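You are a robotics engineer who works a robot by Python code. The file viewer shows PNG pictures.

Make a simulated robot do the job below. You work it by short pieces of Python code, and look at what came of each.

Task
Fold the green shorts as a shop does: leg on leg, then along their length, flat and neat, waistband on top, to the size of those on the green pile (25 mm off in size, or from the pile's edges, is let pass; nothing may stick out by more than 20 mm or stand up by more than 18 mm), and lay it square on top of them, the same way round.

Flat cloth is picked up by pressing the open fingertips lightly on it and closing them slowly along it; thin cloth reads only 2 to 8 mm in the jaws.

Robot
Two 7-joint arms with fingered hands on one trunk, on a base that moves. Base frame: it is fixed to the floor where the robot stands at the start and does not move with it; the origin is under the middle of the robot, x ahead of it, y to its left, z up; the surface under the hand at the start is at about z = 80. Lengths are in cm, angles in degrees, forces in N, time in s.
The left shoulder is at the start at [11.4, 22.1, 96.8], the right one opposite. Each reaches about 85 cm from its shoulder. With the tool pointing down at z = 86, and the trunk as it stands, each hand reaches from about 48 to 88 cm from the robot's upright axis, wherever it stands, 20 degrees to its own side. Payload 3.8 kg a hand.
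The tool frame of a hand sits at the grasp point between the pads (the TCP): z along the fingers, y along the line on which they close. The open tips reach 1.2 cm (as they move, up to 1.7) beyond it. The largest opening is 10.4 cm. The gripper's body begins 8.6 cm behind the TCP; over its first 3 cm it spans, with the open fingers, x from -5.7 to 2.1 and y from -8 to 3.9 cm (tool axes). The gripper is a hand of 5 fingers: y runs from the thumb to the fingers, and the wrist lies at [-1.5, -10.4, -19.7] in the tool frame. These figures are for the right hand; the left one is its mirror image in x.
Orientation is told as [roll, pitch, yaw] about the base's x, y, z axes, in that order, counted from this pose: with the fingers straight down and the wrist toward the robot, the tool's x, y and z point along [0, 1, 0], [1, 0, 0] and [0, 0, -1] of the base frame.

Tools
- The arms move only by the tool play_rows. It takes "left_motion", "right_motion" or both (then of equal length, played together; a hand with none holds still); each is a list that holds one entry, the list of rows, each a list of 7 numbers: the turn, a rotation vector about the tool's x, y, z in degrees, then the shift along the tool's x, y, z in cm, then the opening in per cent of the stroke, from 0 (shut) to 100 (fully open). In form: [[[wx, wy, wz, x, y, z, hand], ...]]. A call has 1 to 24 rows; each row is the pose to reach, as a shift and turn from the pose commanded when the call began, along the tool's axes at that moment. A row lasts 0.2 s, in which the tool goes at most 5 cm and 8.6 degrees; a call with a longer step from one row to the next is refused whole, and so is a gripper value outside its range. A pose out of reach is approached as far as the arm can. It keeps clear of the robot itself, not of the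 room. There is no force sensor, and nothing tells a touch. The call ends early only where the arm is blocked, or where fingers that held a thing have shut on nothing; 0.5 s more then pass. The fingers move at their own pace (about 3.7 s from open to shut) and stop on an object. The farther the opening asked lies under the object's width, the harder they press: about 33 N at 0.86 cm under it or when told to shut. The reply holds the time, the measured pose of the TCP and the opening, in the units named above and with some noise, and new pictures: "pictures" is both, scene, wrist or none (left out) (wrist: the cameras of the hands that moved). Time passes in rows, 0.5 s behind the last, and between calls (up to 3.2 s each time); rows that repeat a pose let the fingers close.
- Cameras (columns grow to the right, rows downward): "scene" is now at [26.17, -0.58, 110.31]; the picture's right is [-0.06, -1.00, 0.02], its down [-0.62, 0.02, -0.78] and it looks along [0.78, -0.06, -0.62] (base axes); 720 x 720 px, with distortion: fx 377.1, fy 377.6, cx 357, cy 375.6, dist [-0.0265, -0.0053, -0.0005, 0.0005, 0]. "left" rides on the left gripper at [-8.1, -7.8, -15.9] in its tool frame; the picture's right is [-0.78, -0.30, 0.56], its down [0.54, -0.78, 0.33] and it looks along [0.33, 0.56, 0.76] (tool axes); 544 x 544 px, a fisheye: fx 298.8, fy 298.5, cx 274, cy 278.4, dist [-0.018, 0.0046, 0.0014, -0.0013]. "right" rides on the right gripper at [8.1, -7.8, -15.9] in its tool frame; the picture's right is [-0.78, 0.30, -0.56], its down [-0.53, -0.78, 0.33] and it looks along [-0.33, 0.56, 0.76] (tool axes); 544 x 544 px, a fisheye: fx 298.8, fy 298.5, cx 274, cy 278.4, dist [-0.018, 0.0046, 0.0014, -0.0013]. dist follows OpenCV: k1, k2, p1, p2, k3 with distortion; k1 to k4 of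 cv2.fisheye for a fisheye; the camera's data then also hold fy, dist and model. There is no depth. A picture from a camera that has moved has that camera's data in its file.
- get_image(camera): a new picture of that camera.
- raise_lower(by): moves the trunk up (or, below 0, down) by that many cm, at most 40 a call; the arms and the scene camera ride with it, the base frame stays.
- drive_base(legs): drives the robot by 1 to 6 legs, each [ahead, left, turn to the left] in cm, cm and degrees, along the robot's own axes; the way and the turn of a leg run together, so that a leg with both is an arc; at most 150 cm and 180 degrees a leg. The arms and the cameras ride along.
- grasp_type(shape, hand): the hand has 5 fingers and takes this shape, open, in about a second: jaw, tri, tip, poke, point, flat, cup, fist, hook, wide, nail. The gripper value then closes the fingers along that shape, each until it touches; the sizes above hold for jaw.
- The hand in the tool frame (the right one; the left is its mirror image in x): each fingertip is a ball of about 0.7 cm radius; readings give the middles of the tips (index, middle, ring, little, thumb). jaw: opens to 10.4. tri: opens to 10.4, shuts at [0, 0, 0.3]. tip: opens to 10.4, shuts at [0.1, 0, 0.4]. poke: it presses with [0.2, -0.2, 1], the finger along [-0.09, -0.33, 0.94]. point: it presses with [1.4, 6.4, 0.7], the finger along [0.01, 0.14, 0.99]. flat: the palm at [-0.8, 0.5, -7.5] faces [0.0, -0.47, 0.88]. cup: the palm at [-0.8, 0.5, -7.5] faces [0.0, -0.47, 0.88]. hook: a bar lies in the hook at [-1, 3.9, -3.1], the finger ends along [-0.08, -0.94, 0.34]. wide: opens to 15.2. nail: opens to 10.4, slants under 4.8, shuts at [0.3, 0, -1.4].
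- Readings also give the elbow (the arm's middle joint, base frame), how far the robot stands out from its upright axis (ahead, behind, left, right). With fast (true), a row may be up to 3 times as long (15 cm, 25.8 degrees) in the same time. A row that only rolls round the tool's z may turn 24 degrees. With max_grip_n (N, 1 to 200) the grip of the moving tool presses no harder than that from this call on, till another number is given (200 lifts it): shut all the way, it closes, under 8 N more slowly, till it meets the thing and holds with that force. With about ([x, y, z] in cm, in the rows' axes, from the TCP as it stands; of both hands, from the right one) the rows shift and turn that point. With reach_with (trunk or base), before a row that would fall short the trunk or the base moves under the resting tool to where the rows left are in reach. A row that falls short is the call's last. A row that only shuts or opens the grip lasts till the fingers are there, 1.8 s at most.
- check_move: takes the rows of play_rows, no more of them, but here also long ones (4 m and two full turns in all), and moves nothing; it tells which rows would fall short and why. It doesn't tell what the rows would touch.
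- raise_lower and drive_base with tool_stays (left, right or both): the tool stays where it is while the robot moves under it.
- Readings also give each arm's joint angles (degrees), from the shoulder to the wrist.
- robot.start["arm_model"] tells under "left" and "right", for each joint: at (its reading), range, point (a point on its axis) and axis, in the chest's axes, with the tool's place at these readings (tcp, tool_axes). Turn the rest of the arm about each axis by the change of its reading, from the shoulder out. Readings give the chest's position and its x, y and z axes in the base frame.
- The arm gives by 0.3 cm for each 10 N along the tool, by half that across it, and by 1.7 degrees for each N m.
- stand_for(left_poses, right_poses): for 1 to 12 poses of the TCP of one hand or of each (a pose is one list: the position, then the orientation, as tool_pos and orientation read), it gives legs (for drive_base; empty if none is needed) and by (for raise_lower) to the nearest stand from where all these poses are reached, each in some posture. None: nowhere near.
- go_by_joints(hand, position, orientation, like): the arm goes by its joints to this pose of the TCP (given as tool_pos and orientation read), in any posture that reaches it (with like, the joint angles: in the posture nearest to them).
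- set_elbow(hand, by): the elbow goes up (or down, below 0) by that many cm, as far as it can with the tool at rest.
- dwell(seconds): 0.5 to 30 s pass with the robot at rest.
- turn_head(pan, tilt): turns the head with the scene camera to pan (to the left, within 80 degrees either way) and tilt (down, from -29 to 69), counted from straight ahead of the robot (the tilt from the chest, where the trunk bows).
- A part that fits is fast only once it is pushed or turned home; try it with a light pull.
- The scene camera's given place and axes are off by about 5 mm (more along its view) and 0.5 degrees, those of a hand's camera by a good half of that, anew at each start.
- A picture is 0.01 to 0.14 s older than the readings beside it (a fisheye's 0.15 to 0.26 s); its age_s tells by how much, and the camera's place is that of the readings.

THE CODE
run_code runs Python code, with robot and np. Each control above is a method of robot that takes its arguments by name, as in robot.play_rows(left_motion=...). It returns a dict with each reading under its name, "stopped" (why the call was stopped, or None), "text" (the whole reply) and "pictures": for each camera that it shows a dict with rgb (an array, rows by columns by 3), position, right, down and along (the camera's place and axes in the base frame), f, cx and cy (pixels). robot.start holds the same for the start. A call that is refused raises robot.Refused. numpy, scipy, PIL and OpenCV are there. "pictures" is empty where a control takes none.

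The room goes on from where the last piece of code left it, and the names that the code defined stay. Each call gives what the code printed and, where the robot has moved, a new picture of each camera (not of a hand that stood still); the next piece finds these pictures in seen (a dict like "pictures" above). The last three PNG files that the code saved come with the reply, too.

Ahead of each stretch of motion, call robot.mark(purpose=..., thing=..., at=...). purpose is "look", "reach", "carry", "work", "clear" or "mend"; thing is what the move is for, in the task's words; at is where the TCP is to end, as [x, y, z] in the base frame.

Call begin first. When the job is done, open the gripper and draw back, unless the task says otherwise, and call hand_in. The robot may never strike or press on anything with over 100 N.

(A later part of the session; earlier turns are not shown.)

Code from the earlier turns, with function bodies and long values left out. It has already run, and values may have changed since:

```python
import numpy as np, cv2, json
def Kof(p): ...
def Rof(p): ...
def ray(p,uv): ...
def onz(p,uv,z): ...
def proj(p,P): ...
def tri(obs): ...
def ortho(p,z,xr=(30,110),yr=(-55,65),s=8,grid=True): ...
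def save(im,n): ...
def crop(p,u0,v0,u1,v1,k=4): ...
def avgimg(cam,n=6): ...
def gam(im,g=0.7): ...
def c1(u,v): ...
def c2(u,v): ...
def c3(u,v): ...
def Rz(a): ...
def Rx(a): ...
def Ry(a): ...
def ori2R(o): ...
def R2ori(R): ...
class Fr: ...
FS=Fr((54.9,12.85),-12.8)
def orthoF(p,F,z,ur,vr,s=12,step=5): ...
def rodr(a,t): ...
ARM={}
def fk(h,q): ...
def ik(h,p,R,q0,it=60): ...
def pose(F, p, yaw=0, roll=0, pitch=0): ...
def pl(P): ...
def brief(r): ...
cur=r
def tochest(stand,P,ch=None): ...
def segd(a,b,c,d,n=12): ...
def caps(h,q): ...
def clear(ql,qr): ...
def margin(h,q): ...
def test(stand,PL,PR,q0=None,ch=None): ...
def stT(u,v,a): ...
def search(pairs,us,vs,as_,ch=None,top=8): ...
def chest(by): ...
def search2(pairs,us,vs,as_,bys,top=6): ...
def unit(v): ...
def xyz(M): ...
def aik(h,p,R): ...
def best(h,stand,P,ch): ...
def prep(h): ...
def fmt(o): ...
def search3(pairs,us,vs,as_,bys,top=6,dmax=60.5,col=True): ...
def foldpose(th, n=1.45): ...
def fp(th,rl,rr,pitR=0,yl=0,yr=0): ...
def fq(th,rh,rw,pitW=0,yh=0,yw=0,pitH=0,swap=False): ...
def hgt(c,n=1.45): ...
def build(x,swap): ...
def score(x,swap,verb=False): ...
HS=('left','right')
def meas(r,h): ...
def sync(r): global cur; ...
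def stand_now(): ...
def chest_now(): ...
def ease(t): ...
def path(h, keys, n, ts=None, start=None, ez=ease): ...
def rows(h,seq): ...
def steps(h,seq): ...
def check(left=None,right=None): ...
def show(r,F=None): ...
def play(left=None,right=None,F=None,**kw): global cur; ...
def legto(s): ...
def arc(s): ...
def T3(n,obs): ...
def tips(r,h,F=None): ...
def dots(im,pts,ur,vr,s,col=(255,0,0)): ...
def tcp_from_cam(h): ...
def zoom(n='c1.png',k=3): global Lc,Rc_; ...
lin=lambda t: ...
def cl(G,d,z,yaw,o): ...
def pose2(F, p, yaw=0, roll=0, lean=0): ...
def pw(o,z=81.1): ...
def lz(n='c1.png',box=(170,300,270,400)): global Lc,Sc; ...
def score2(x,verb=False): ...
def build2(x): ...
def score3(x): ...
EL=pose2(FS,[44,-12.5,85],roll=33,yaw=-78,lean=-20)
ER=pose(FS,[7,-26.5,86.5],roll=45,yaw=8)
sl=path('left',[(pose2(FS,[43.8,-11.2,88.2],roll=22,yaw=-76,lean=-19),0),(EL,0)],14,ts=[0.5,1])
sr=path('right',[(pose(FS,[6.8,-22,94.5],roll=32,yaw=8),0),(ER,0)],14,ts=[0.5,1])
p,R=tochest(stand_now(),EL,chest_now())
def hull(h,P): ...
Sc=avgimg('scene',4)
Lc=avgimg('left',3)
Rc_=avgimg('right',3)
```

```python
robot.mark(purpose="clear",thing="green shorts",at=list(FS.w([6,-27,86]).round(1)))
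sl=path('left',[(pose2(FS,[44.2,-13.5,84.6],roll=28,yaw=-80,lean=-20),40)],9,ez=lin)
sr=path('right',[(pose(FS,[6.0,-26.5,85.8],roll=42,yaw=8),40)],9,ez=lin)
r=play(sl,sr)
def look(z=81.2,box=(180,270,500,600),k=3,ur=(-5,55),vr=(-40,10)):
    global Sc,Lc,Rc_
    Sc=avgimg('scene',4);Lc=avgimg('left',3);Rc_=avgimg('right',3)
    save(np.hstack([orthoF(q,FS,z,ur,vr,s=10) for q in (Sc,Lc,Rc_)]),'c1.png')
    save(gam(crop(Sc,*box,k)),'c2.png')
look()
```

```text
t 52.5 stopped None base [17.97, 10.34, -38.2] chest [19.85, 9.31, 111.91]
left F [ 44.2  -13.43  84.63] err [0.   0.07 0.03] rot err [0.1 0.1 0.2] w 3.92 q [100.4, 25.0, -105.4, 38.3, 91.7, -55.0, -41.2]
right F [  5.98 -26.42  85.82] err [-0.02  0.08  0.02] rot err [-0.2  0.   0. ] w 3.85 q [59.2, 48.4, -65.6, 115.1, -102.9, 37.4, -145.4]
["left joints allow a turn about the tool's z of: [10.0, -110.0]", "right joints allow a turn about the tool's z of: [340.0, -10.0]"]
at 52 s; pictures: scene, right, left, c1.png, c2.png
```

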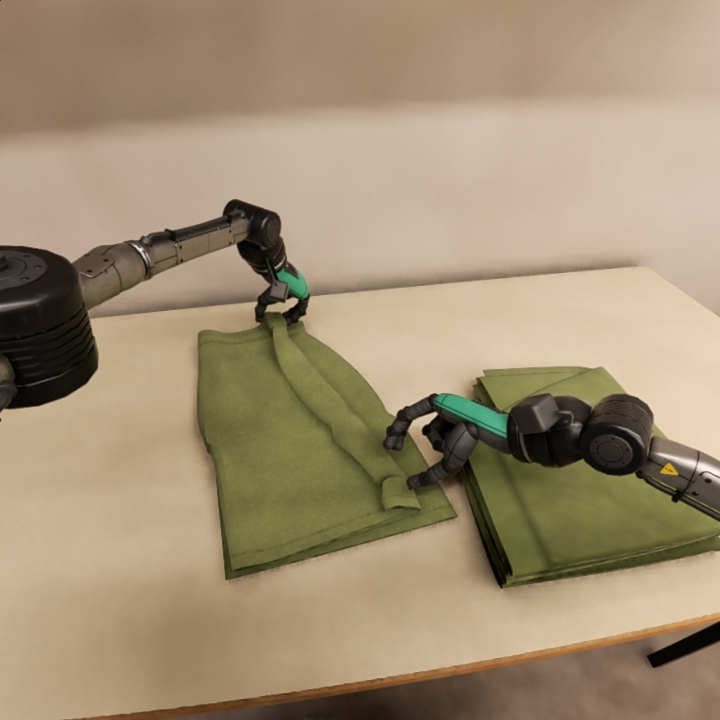

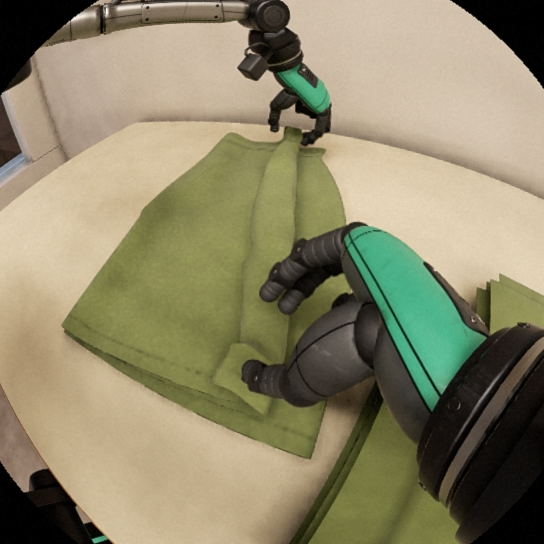

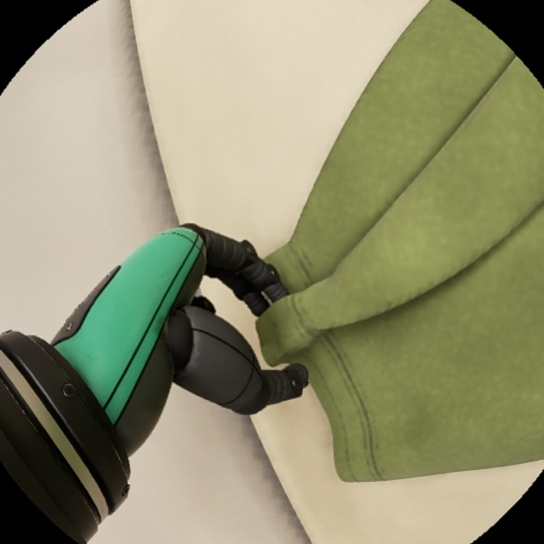

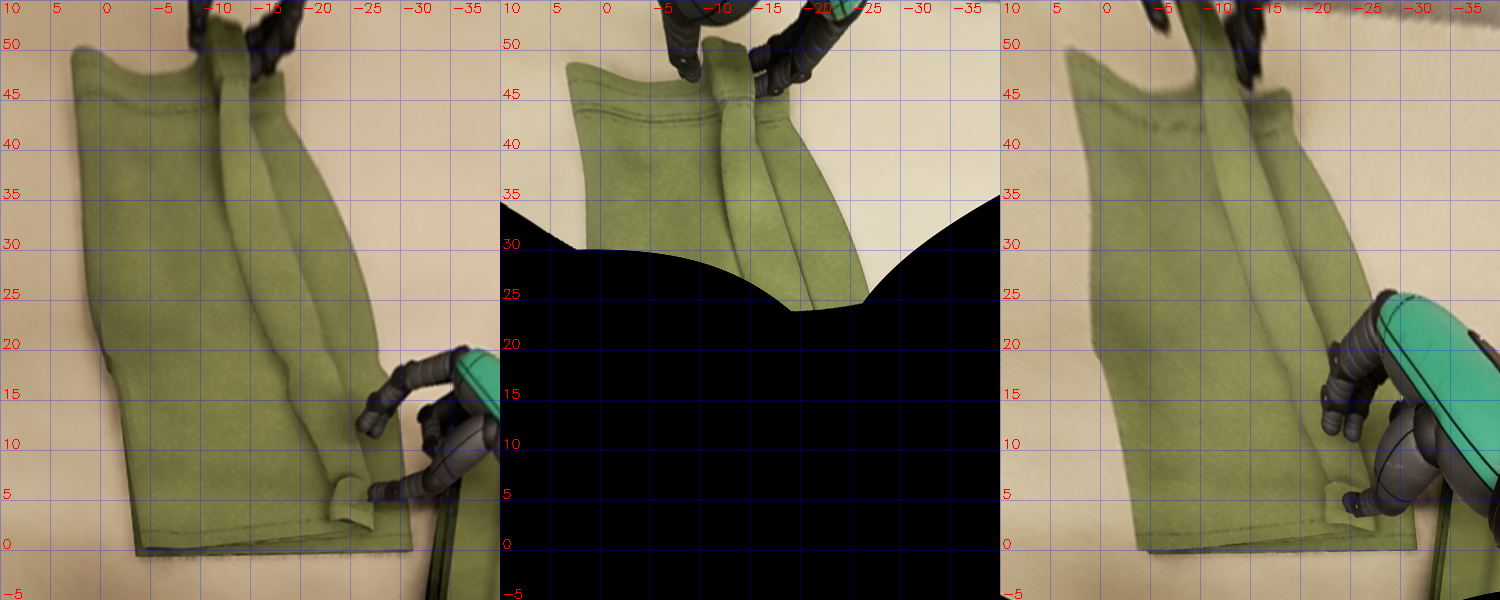

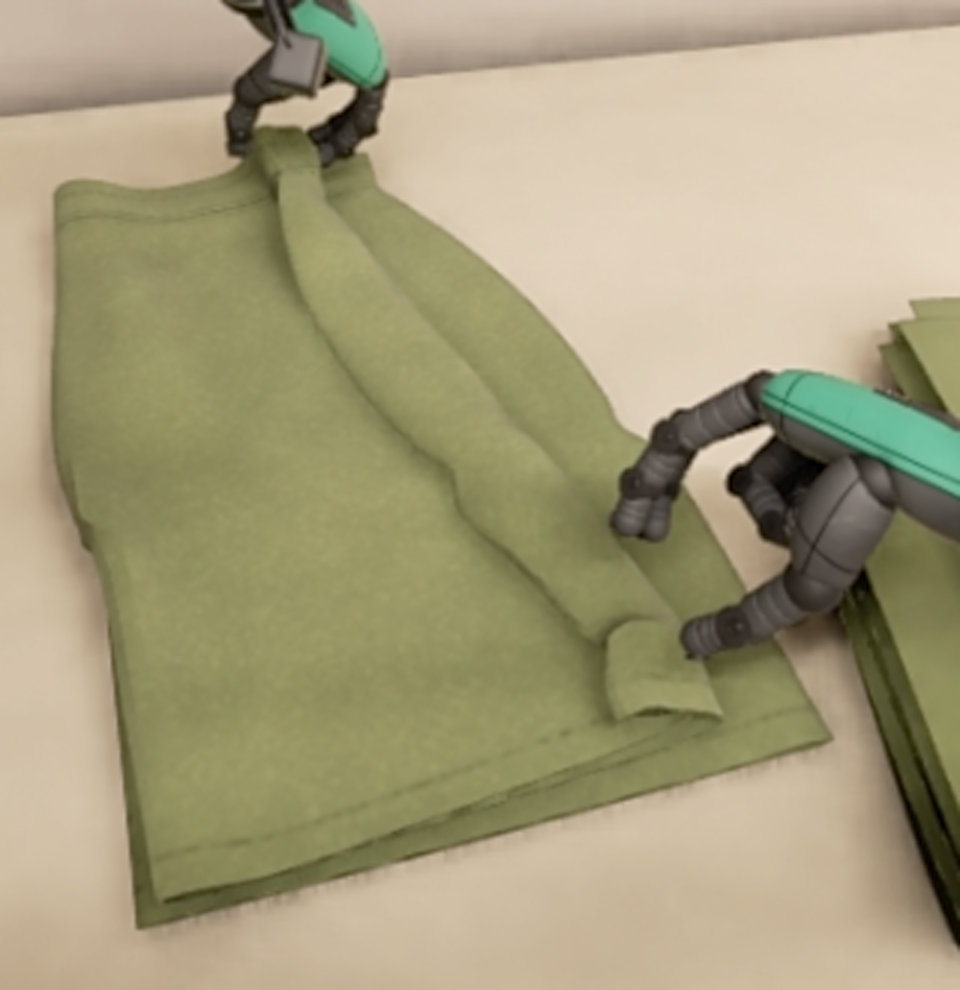

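```python
for h in HS: print(h,cur[h+'_fingertips'],tips(cur,h)[[0,1,4]].tolist())
robot.mark(purpose="mend",thing="green shorts: stroke the rolled side edge flat",at=list(FS.w([14.5,-28,82.4]).round(1)))
def thumb_at(F,p,o,**k):
    P,R=pose2(F,p,**k);return (P-R@[0,-(0.8+0.0515*o),0.3],R)
sl=path('left',[(thumb_at(FS,[43.8,-9.5,85],50,roll=8,yaw=-82,lean=-19),50),(thumb_at(FS,[43.5,-8.8,83.0],60,roll=-15,yaw=-85,lean=-18),60)],13,ts=[0.5,1])
sr=path('right',[(pose(FS,[9,-22.5,86.8],roll=25,yaw=13),70),(pose(FS,[12.5,-17.8,85],roll=6,yaw=18),88),(pose(FS,[13,-17.4,82.5],roll=2,yaw=20),90)],13,ts=[0.35,0.72,1])
check(sl,sr)
r=play(sl,sr,pictures='none')
for h in HS: print(h,tips(cur,h)[[0,1,4]].tolist())
look()
```

```text
left [[-0.81, 2.75, 0.45], [0.83, 2.74, 0.31], [2.47, -0.65, -5.5], [3.57, -0.78, -6.19], [-0.07, -2.86, 0.35]] [[44.5, -15.73, 82.88], [45.93, -15.53, 83.68], [43.32, -10.79, 85.39]]
right [[0.85, 2.75, 0.4], [-0.9, 2.77, 0.43], [-2.45, -0.73, -5.53], [-3.75, -0.88, -6.19], [-0.11, -2.81, 0.24]] [[8.59, -25.24, 86.34], [8.85, -26.51, 85.16], [3.21, -26.64, 85.31]]
steps {'left': (np.float64(0.2), 4.4), 'right': (np.float64(2.0), 6.3)}
every row is in reach
left fingertips at the last pose, as now bent (base frame): [[93.2, -11.5, 84.6], [94.7, -11.6, 85.0], [95.7, -6.8, 90.0], [96.6, -6.6, 90.9], [95.1, -6.2, 83.3]]
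right fingertips at the last pose, as now bent (base frame): [[66.4, -5.8, 82.2], [66.6, -7.4, 82.2], [63.3, -9.7, 88.0], [63.3, -10.9, 88.6], [60.9, -7.4, 82.2]]
model m/d/e 29/22/21 29/21/20 29/21/20 30/20/19 31/20/19 33/19/19 37/17/18 40/15/17 39/15/17 38/14/17 37/14/17 36/13/17 36/13/17
t 55.6 stopped None base [17.97, 10.34, -38.2] chest [19.83, 9.29, 111.94]
left F [ 43.39 -12.44  84.39] err [-0.03  0.03  0.06] rot err [-0.1  0.1 -0.1] w 6.25 q [82.9, 40.6, -73.3, 38.4, 129.8, -54.4, -92.3]
right F [ 13.02 -17.34  82.57] err [0.02 0.06 0.07] rot err [-0.3 -0.  -0.1] w 9.36 q [77.9, 14.6, -82.3, 98.3, -133.6, 63.9, -139.0]
["left joints allow a turn about the tool's z of: [10.0, -30.0]", "right joints allow a turn about the tool's z of: [110.0, -20.0]"]
left [[42.6, -16.25, 84.76], [44.41, -16.1, 85.36], [43.48, -8.71, 83.02]]
right [[17.84, -14.65, 82.22], [18.32, -16.22, 82.16], [7.89, -19.19, 82.17]]
at 56 s; pictures: scene, right, left, c1.png, c2.png
```

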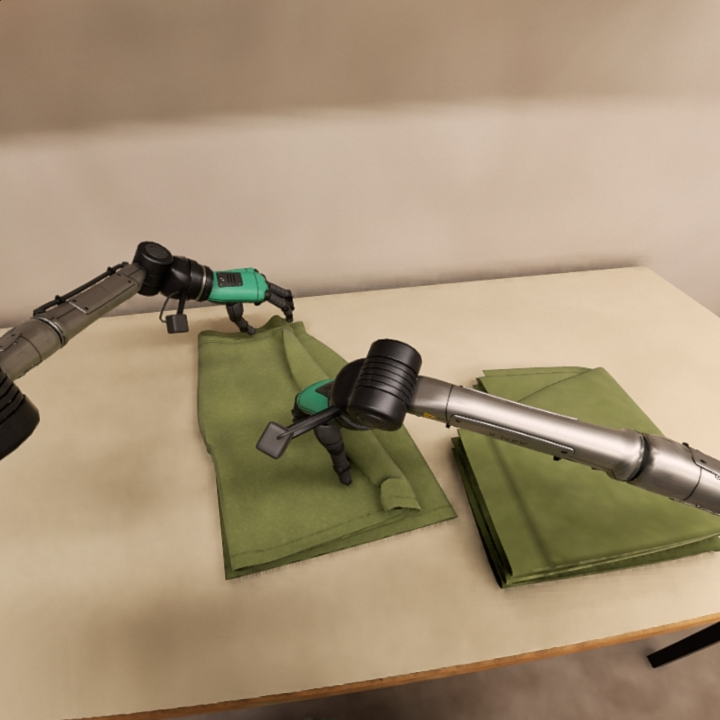

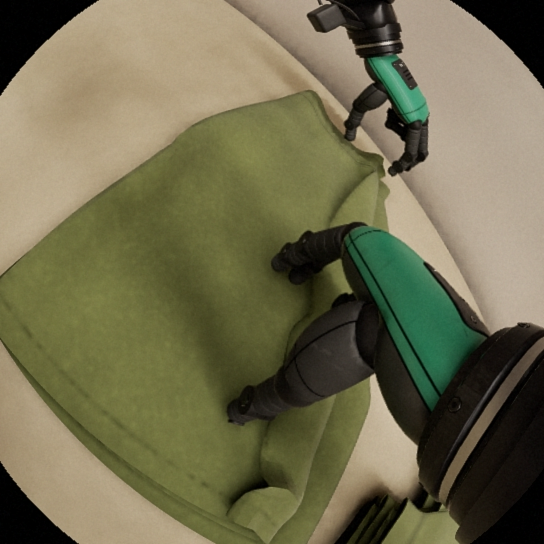

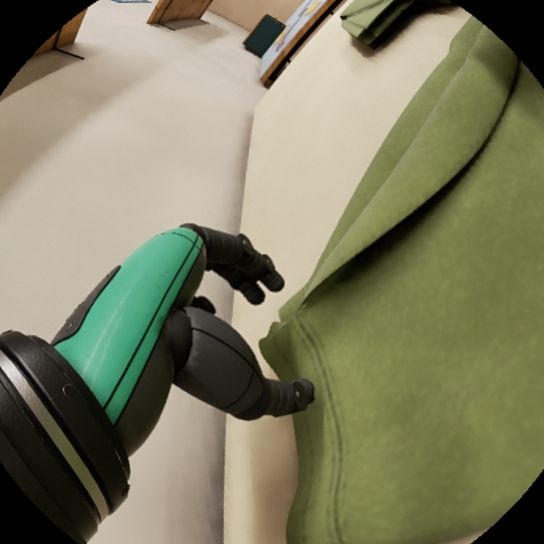

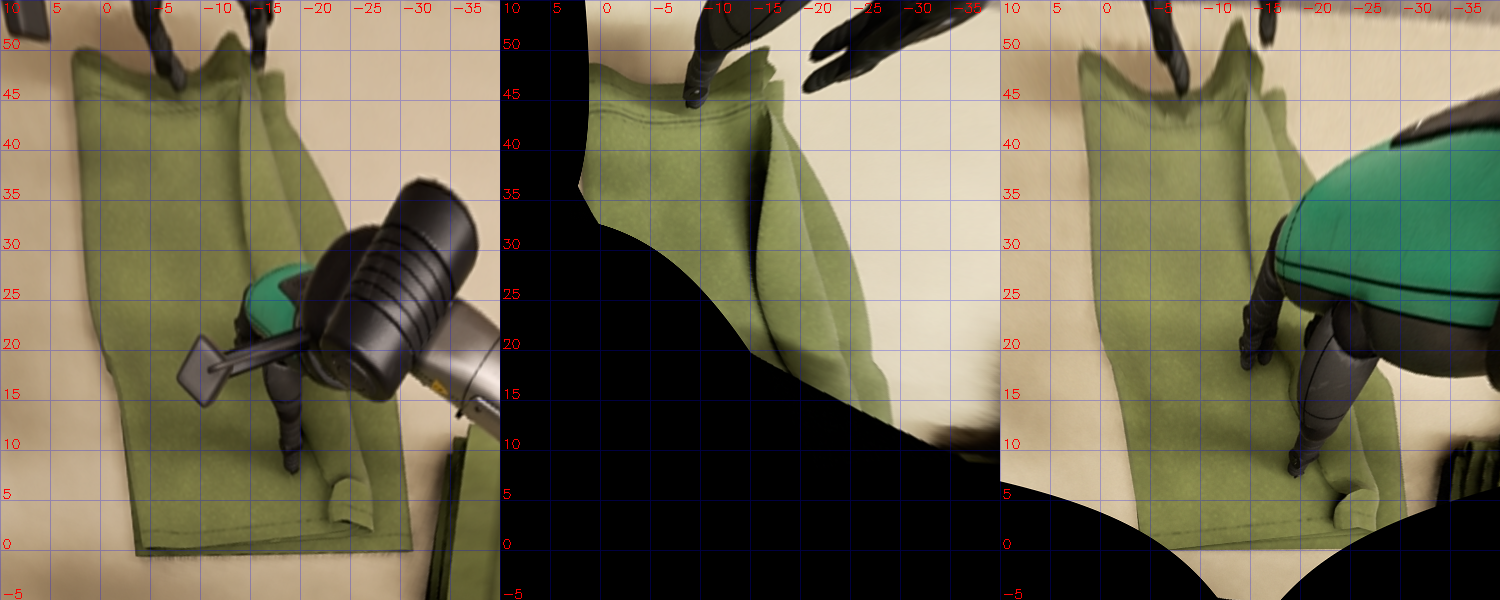

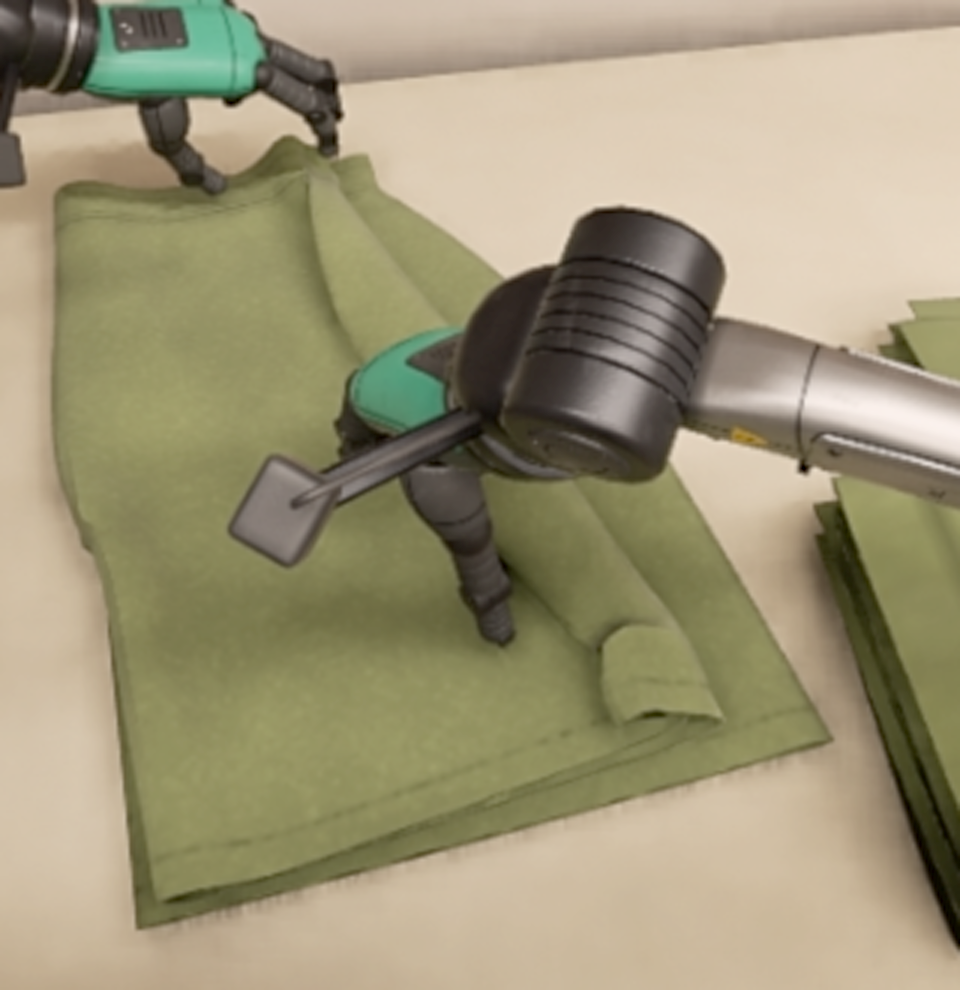

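```python
sl=path('left',[(thumb_at(FS,[39,-11.5,82.5],60,roll=-15,yaw=-85,lean=-14),60),(thumb_at(FS,[38.5,-17,82.5],60,roll=-15,yaw=-85,lean=-14),60),(thumb_at(FS,[39.5,-22.5,82.9],60,roll=-17,yaw=-85,lean=-16),60)],16,ts=[0.3,0.65,1])
sr=path('right',[(pose(FS,[13,-19.5,82.2],roll=2,yaw=20),90),(pose(FS,[13.3,-24,82.2],roll=2,yaw=18),90),(pose(FS,[13.6,-28.6,82.5],roll=2,yaw=14),90)],16,ts=[0.25,0.62,1])
check(sl,sr)
r=play(sl,sr,pictures='none')
for h in HS: print(h,tips(cur,h)[[0,1,4]].tolist())
look()
```

```text
steps {'left': (np.float64(1.4), 0.9), 'right': (np.float64(1.1), 0.7)}
every row is in reach
left fingertips at the last pose, as now bent (base frame): [[86.0, -24.8, 85.0], [87.7, -25.1, 85.4], [89.0, -19.1, 89.9], [90.0, -18.9, 90.8], [88.4, -17.8, 83.0]]
right fingertips at the last pose, as now bent (base frame): [[67.2, -16.9, 82.3], [67.2, -18.6, 82.2], [61.1, -20.7, 88.0], [61.0, -21.9, 88.7], [56.3, -18.1, 82.2]]
model m/d/e 37/15/18 37/15/18 37/16/18 38/16/18 39/16/18 40/15/18 40/15/19 40/15/19 40/14/20 40/14/20 40/14/20 40/14/21 40/14/21 40/14/21 40/14/21 40/14/21
t 59.4 stopped None base [17.97, 10.34, -38.2] chest [19.85, 9.3, 111.9]
left F [ 39.41 -26.    84.39] err [-0.02  0.11  0.03] rot err [0.1 0.1 0.3] w 6.25 q [85.3, 31.2, -79.8, 44.3, 126.9, -42.8, -78.6]
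right F [ 13.61 -28.51  82.58] err [0.01 0.09 0.08] rot err [ 0.  -0.2  0. ] w 9.36 q [78.2, 29.1, -79.7, 101.2, -128.5, 59.9, -144.1]
["left joints allow a turn about the tool's z of: [10.0, -20.0]", "right joints allow a turn about the tool's z of: [150.0, -20.0]"]
left [[38.62, -29.8, 84.9], [40.45, -29.64, 85.43], [39.46, -22.32, 82.91]]
right [[18.67, -26.34, 82.25], [18.98, -27.95, 82.18], [8.31, -29.83, 82.17]]
at 59 s; pictures: scene, right, left, c1.png, c2.png
```

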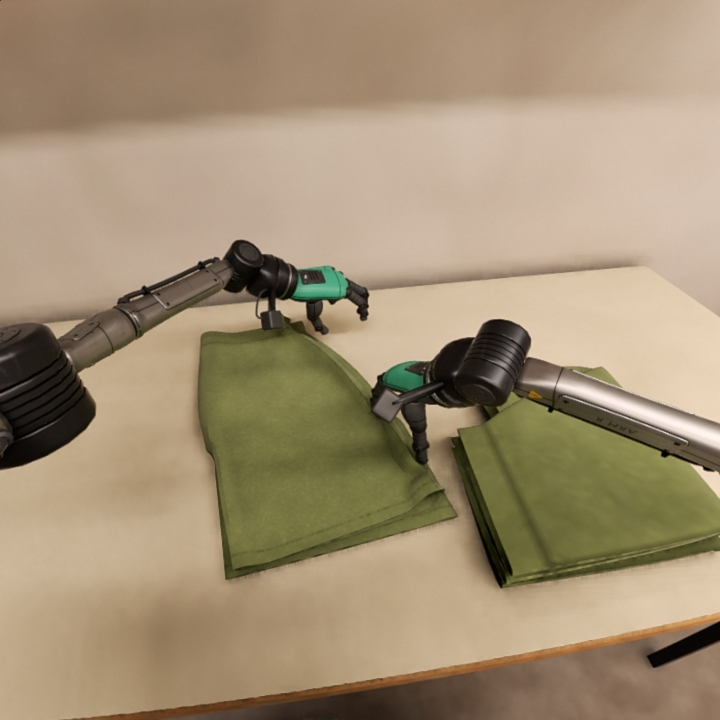

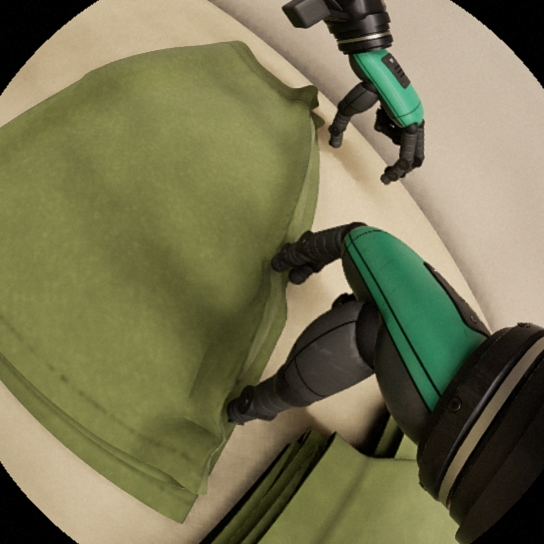

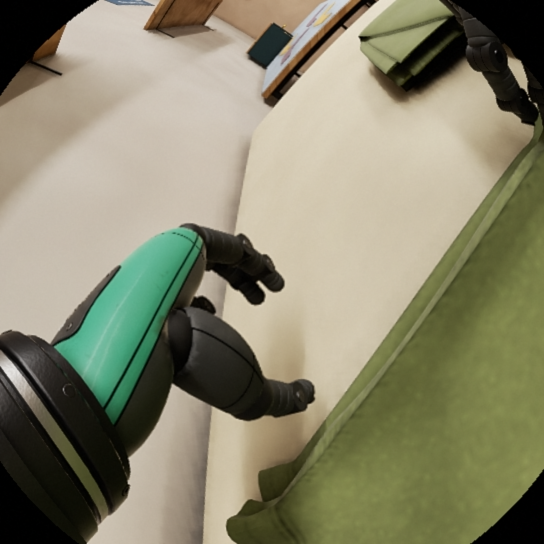

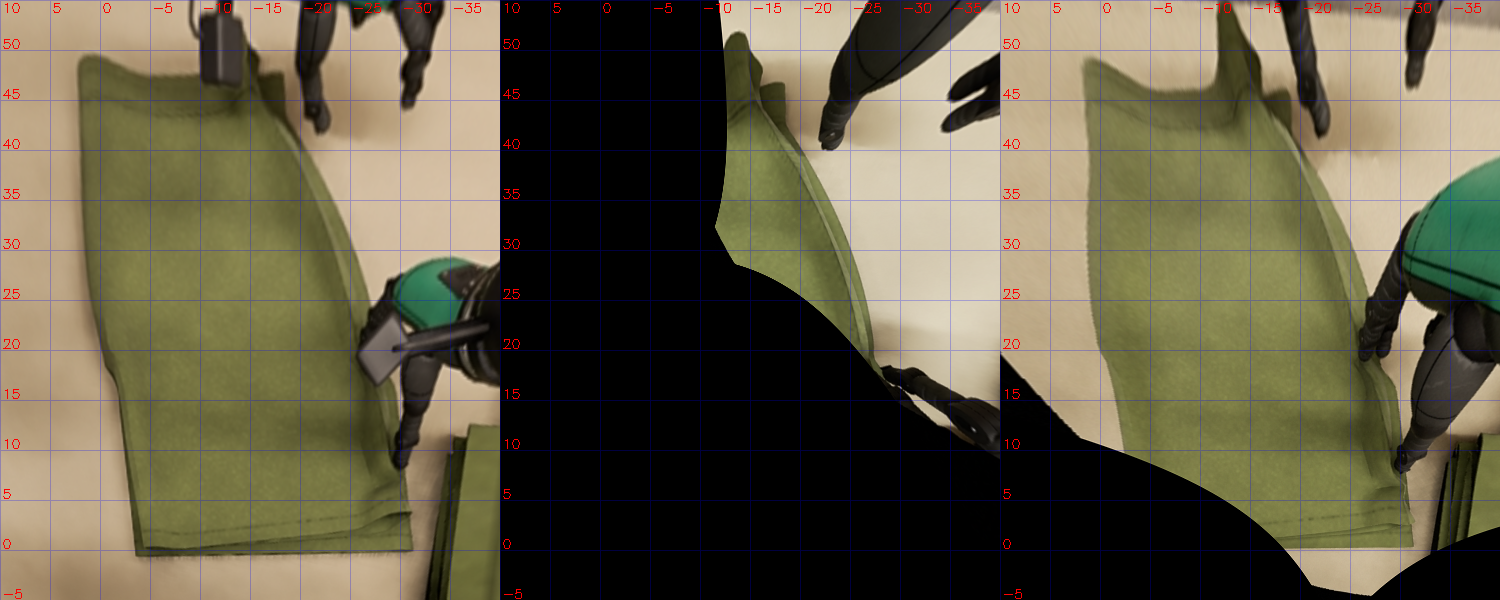

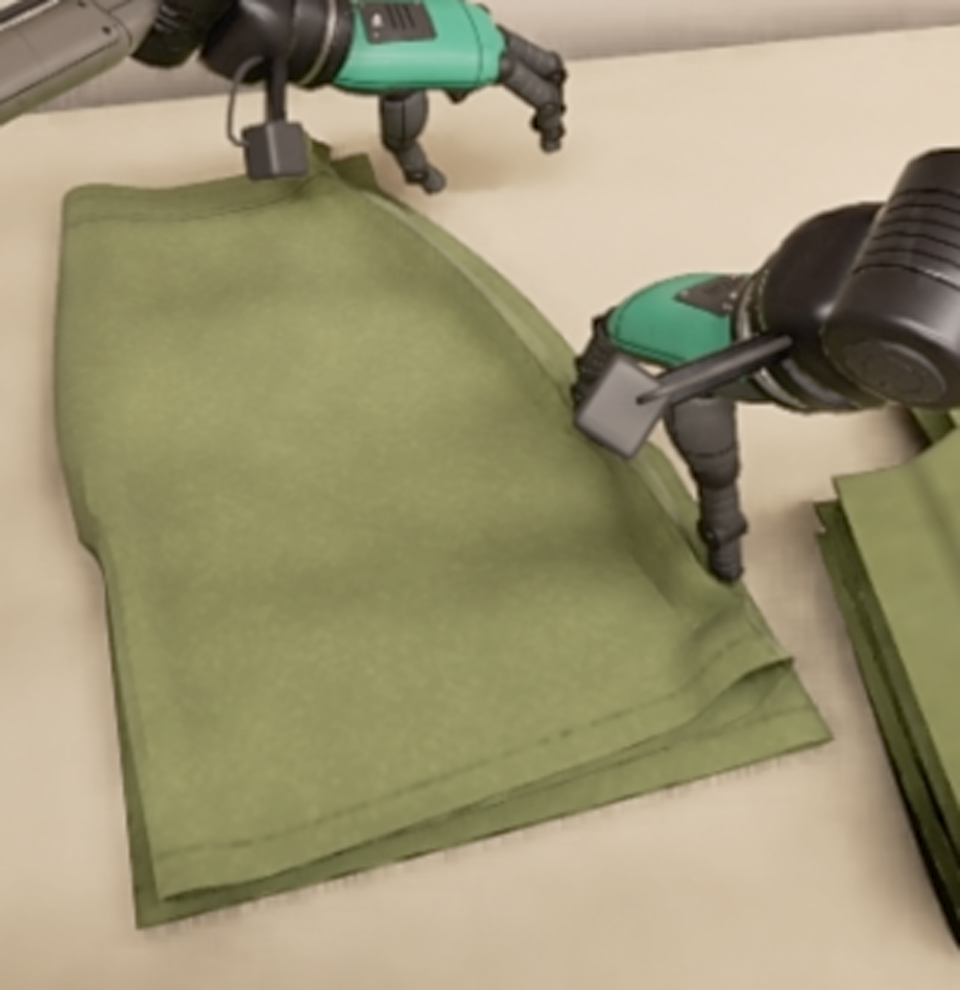

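```python
save(gam(crop(Rc_,200,30,360,280,4),0.6),'c1.png')
save(gam(crop(Rc_,130,250,330,544,4),0.6),'c2.png')
save(gam(crop(Lc,200,340,440,544,4),0.6),'c3.png')
```

```text
at 59 s; pictures: c1.png, c2.png, c3.png
```

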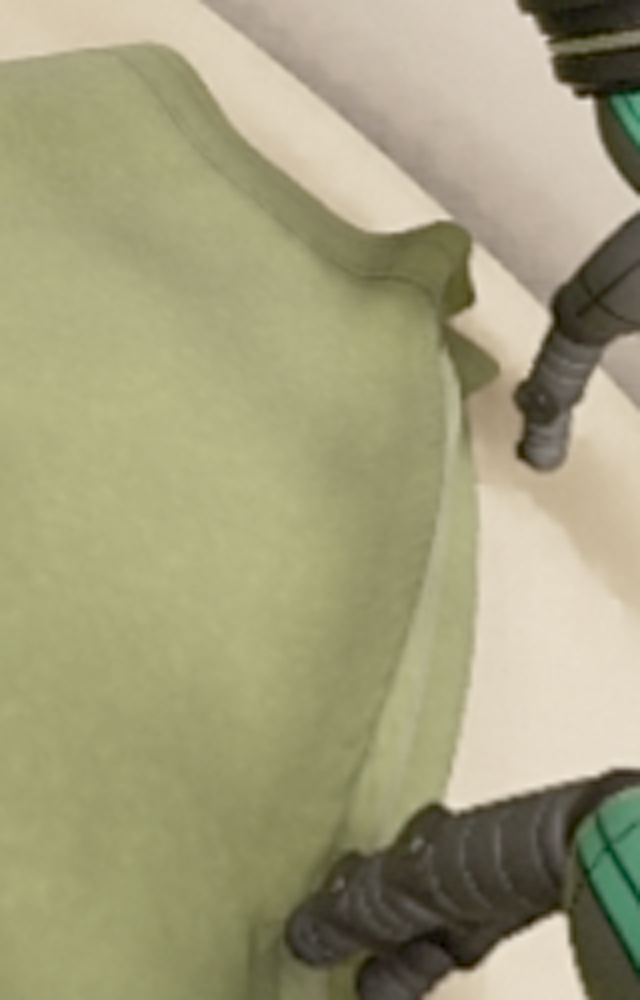

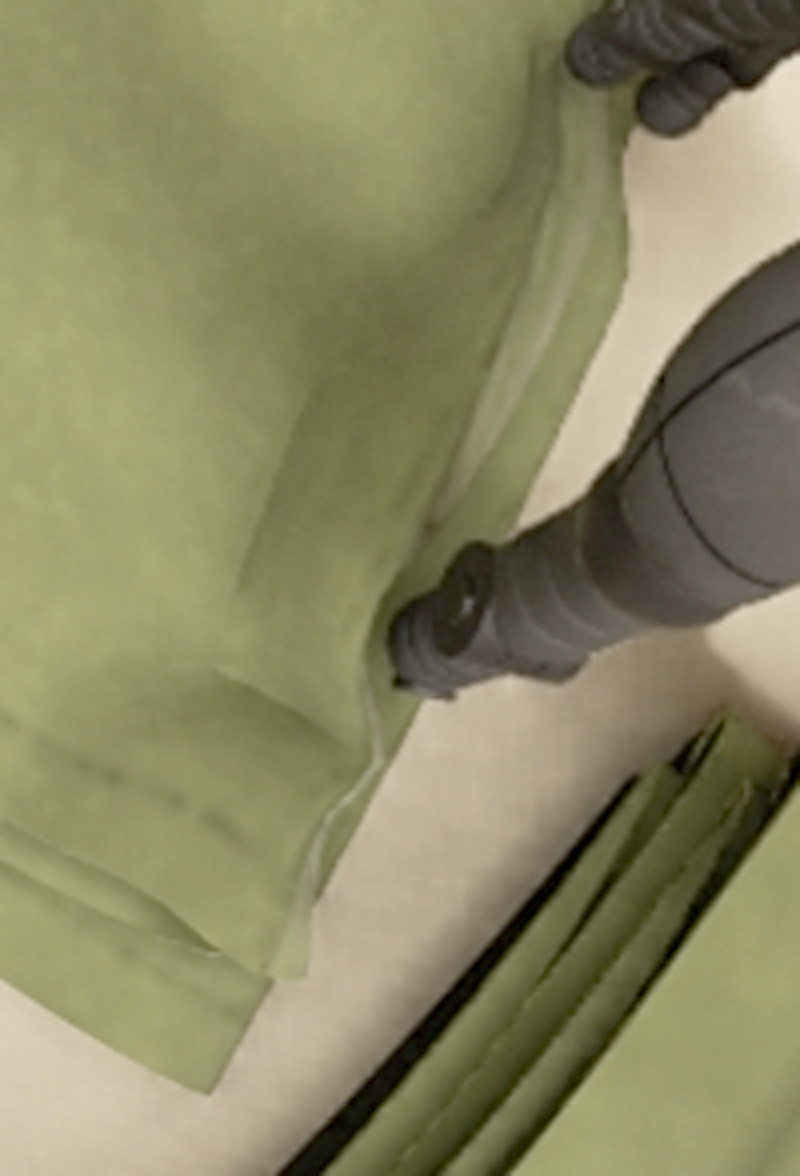

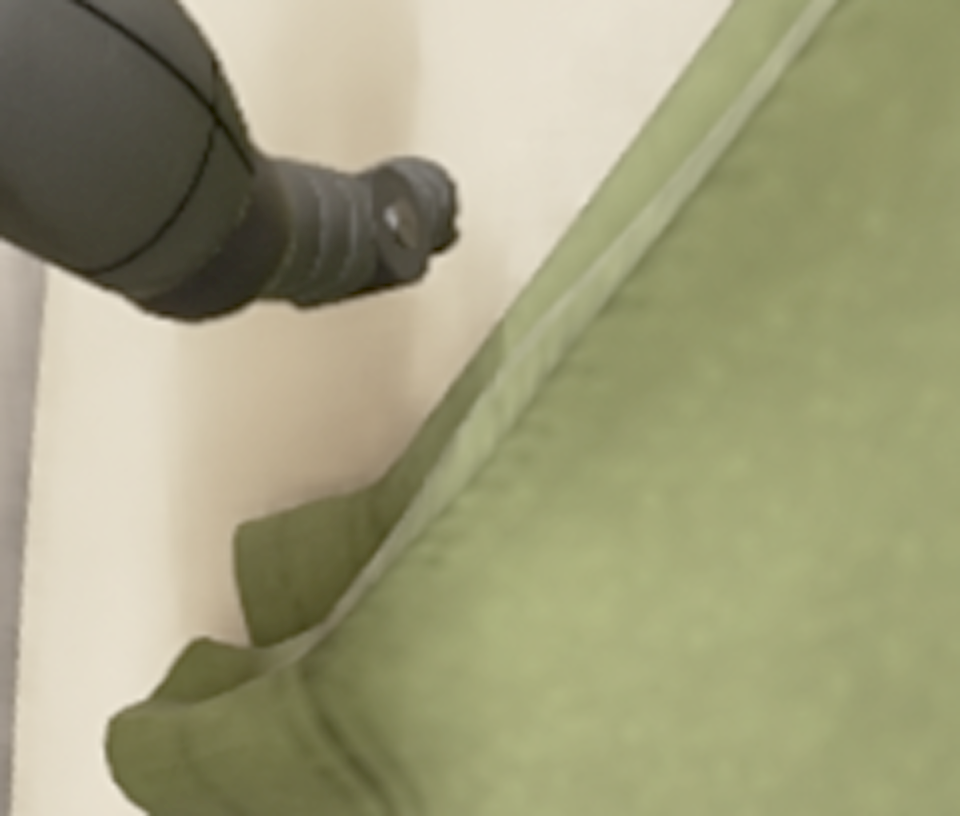

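```python
def cr(u0,v0,k): return lambda u,v:(u0+(u+.5)/k-.5,v0+(v+.5)/k-.5)
a=cr(200,30,4);b=cr(130,250,4);c=cr(200,340,4);d=cr(180,270,3)
T3('hump top',[(Rc_,a(462,228)),(Lc,c(110,725))])
T3('tab tip',[(Rc_,a(475,300)),(Lc,c(200,638))])
T3('band seam low',[(Rc_,a(442,315)),(Lc,c(305,662))])
T3('lower corner',[(Rc_,a(499,370)),(Lc,c(237,525)),(Sc,d(370,155))])
T3('centre loop',[(Rc_,a(170,48)),(Sc,d(75,186))])
T3('upper hem corner',[(Rc_,b(305,975)),(Sc,d(793,658))])
T3('lower hem corner',[(Rc_,b(208,1093)),(Sc,d(832,740))])
```

```text
hump top [ 45.8  -14.33  84.36] [0.08, 0.08]
tab tip [ 46.86 -16.18  82.05] [0.1, 0.1]
band seam low [ 45.03 -15.77  81.27] [0.31, 0.31]
lower corner [ 48.36 -18.63  80.21] [0.13, 0.21, 0.31]
centre loop [49.9   1.68 80.93] [0.06, 0.06]
upper hem corner [  3.02 -30.65  82.73] [0.07, 0.07]
lower hem corner [  0.26 -31.51  80.49] [0.09, 0.09]
at 59 s; pictures: none, as the robot has not moved
```

```python
robot.mark(purpose="mend",thing="green shorts: smooth the waistband end and the hem corner",at=list(FS.w([7.7,-27.8,81.6]).round(1)))
sl=path('left',[(pose2(FS,[39.5,-21,88],yaw=-62,roll=-10,lean=-10),70),(pose2(FS,[39.5,-11.5,87],yaw=-10,roll=-3,lean=-2),90),(pose2(FS,[39.4,-11,83.2],yaw=15),95)],20,ts=[0.27,0.72,1])
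sr=path('right',[(pose(FS,[12.8,-28.8,84.6],yaw=11),80),(pose(FS,[9.8,-27.9,84.4],yaw=5),62),(pose(FS,[9.4,-27.8,82.6],yaw=4),60)],20,ts=[0.3,0.7,1])
check(sl,sr)
E2=pose2(FS,[39.6,-22,82.1],yaw=15,roll=-4);t=test(stand_now(),E2,pose(FS,[7.7,-27.8,81.6],yaw=4),None,chest_now());print(t,best('left',stand_now(),E2,chest_now()))
```

```text
steps {'left': (np.float64(1.8), 8.4), 'right': (np.float64(0.7), 1.2)}
every row is in reach
left fingertips at the last pose, as now bent (base frame): [[94.7, -7.3, 82.9], [94.6, -5.5, 82.9], [90.1, -4.1, 88.8], [89.9, -3.0, 89.5], [87.0, -6.7, 83.0]]
right fingertips at the last pose, as now bent (base frame): [[63.4, -16.2, 82.3], [63.1, -17.9, 82.3], [56.8, -18.6, 88.2], [56.5, -19.8, 88.9], [52.5, -15.4, 82.4]]
model m/d/e 38/14/21 39/14/21 40/14/21 41/14/21 40/14/20 40/14/20 39/14/20 38/15/20 36/15/19 35/16/19 33/17/18 32/18/18 31/18/18 31/19/18 31/19/18 31/19/18 31/19/18 31/19/18 31/18/19 31/18/19
{'err': np.float64(0.00010779960747367976), 'm': np.float64(28.334881660433638), 'd': np.float64(14.953009053841722), 'e': np.float64(18.40829316705588), 'q': {'left': array([ 89.29295495,  23.17820828, -86.10623508,  53.08633736,
        47.45980505, -70.21017667,  79.83778923]), 'right': array([  95.21475828,   32.68672496, -101.83972474,  115.66511834,
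       -135.01345207,   60.46281196, -112.36768983])}} (np.float64(46.21183274008041), array([ 92.38094725,  23.21183274, -92.63976491,  53.10817633,
        52.29721748, -68.27677607,  81.60988862]), 1)
at 59 s; pictures: scene
```

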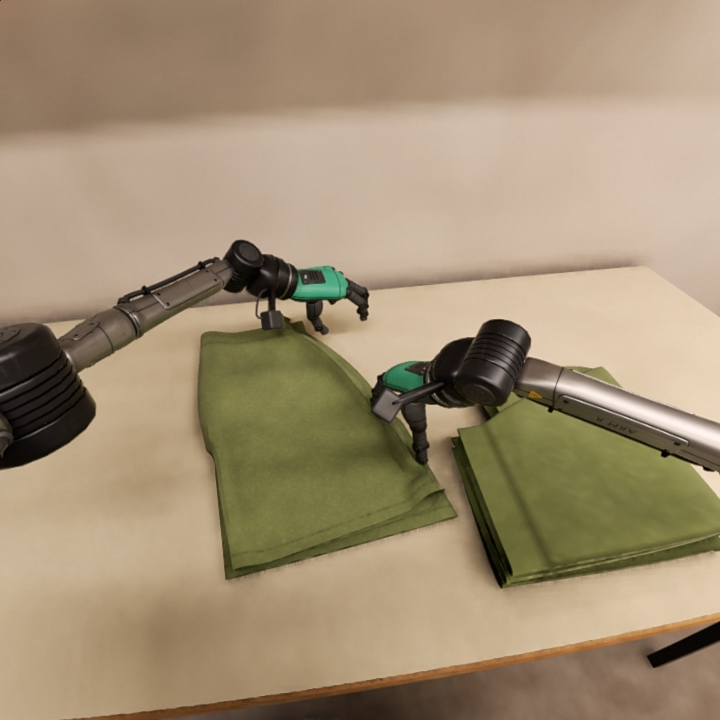

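```python
r=play(sl,sr,pictures='none')
for h in HS: print(h,tips(cur,h)[[0,1,4]].tolist())
look()
save(np.hstack([gam(crop(Lc,200,150,440,450,3),0.6),gam(crop(Rc_,130,220,370,520,3),0.6)]),'c3.png')
```

```text
t 63.9 stopped None base [17.97, 10.34, -38.2] chest [19.85, 9.26, 111.88]
left F [ 39.4  -10.96  83.2 ] err [-0.    0.04  0.  ] rot err [-0.1 -0.1 -0.2] w 9.77 q [111.7, 38.0, -123.3, 72.7, 66.9, -60.0, 87.3]
right F [  9.35 -27.76  82.62] err [-0.05  0.04  0.02] rot err [-0.1 -0.   0.3] w 6.29 q [76.4, 31.0, -80.6, 112.5, -139.2, 71.0, -126.9]
["left joints allow a turn about the tool's z of: [100.0, -50.0]", "right joints allow a turn about the tool's z of: [310.0, -30.0]"]
left [[45.02, -10.38, 82.76], [44.6, -8.68, 82.8], [33.98, -12.54, 82.97]]
right [[13.05, -26.7, 82.15], [13.27, -28.38, 82.24], [5.47, -28.01, 82.3]]
at 64 s; pictures: scene, right, left, c1.png, c2.png, c3.png
```

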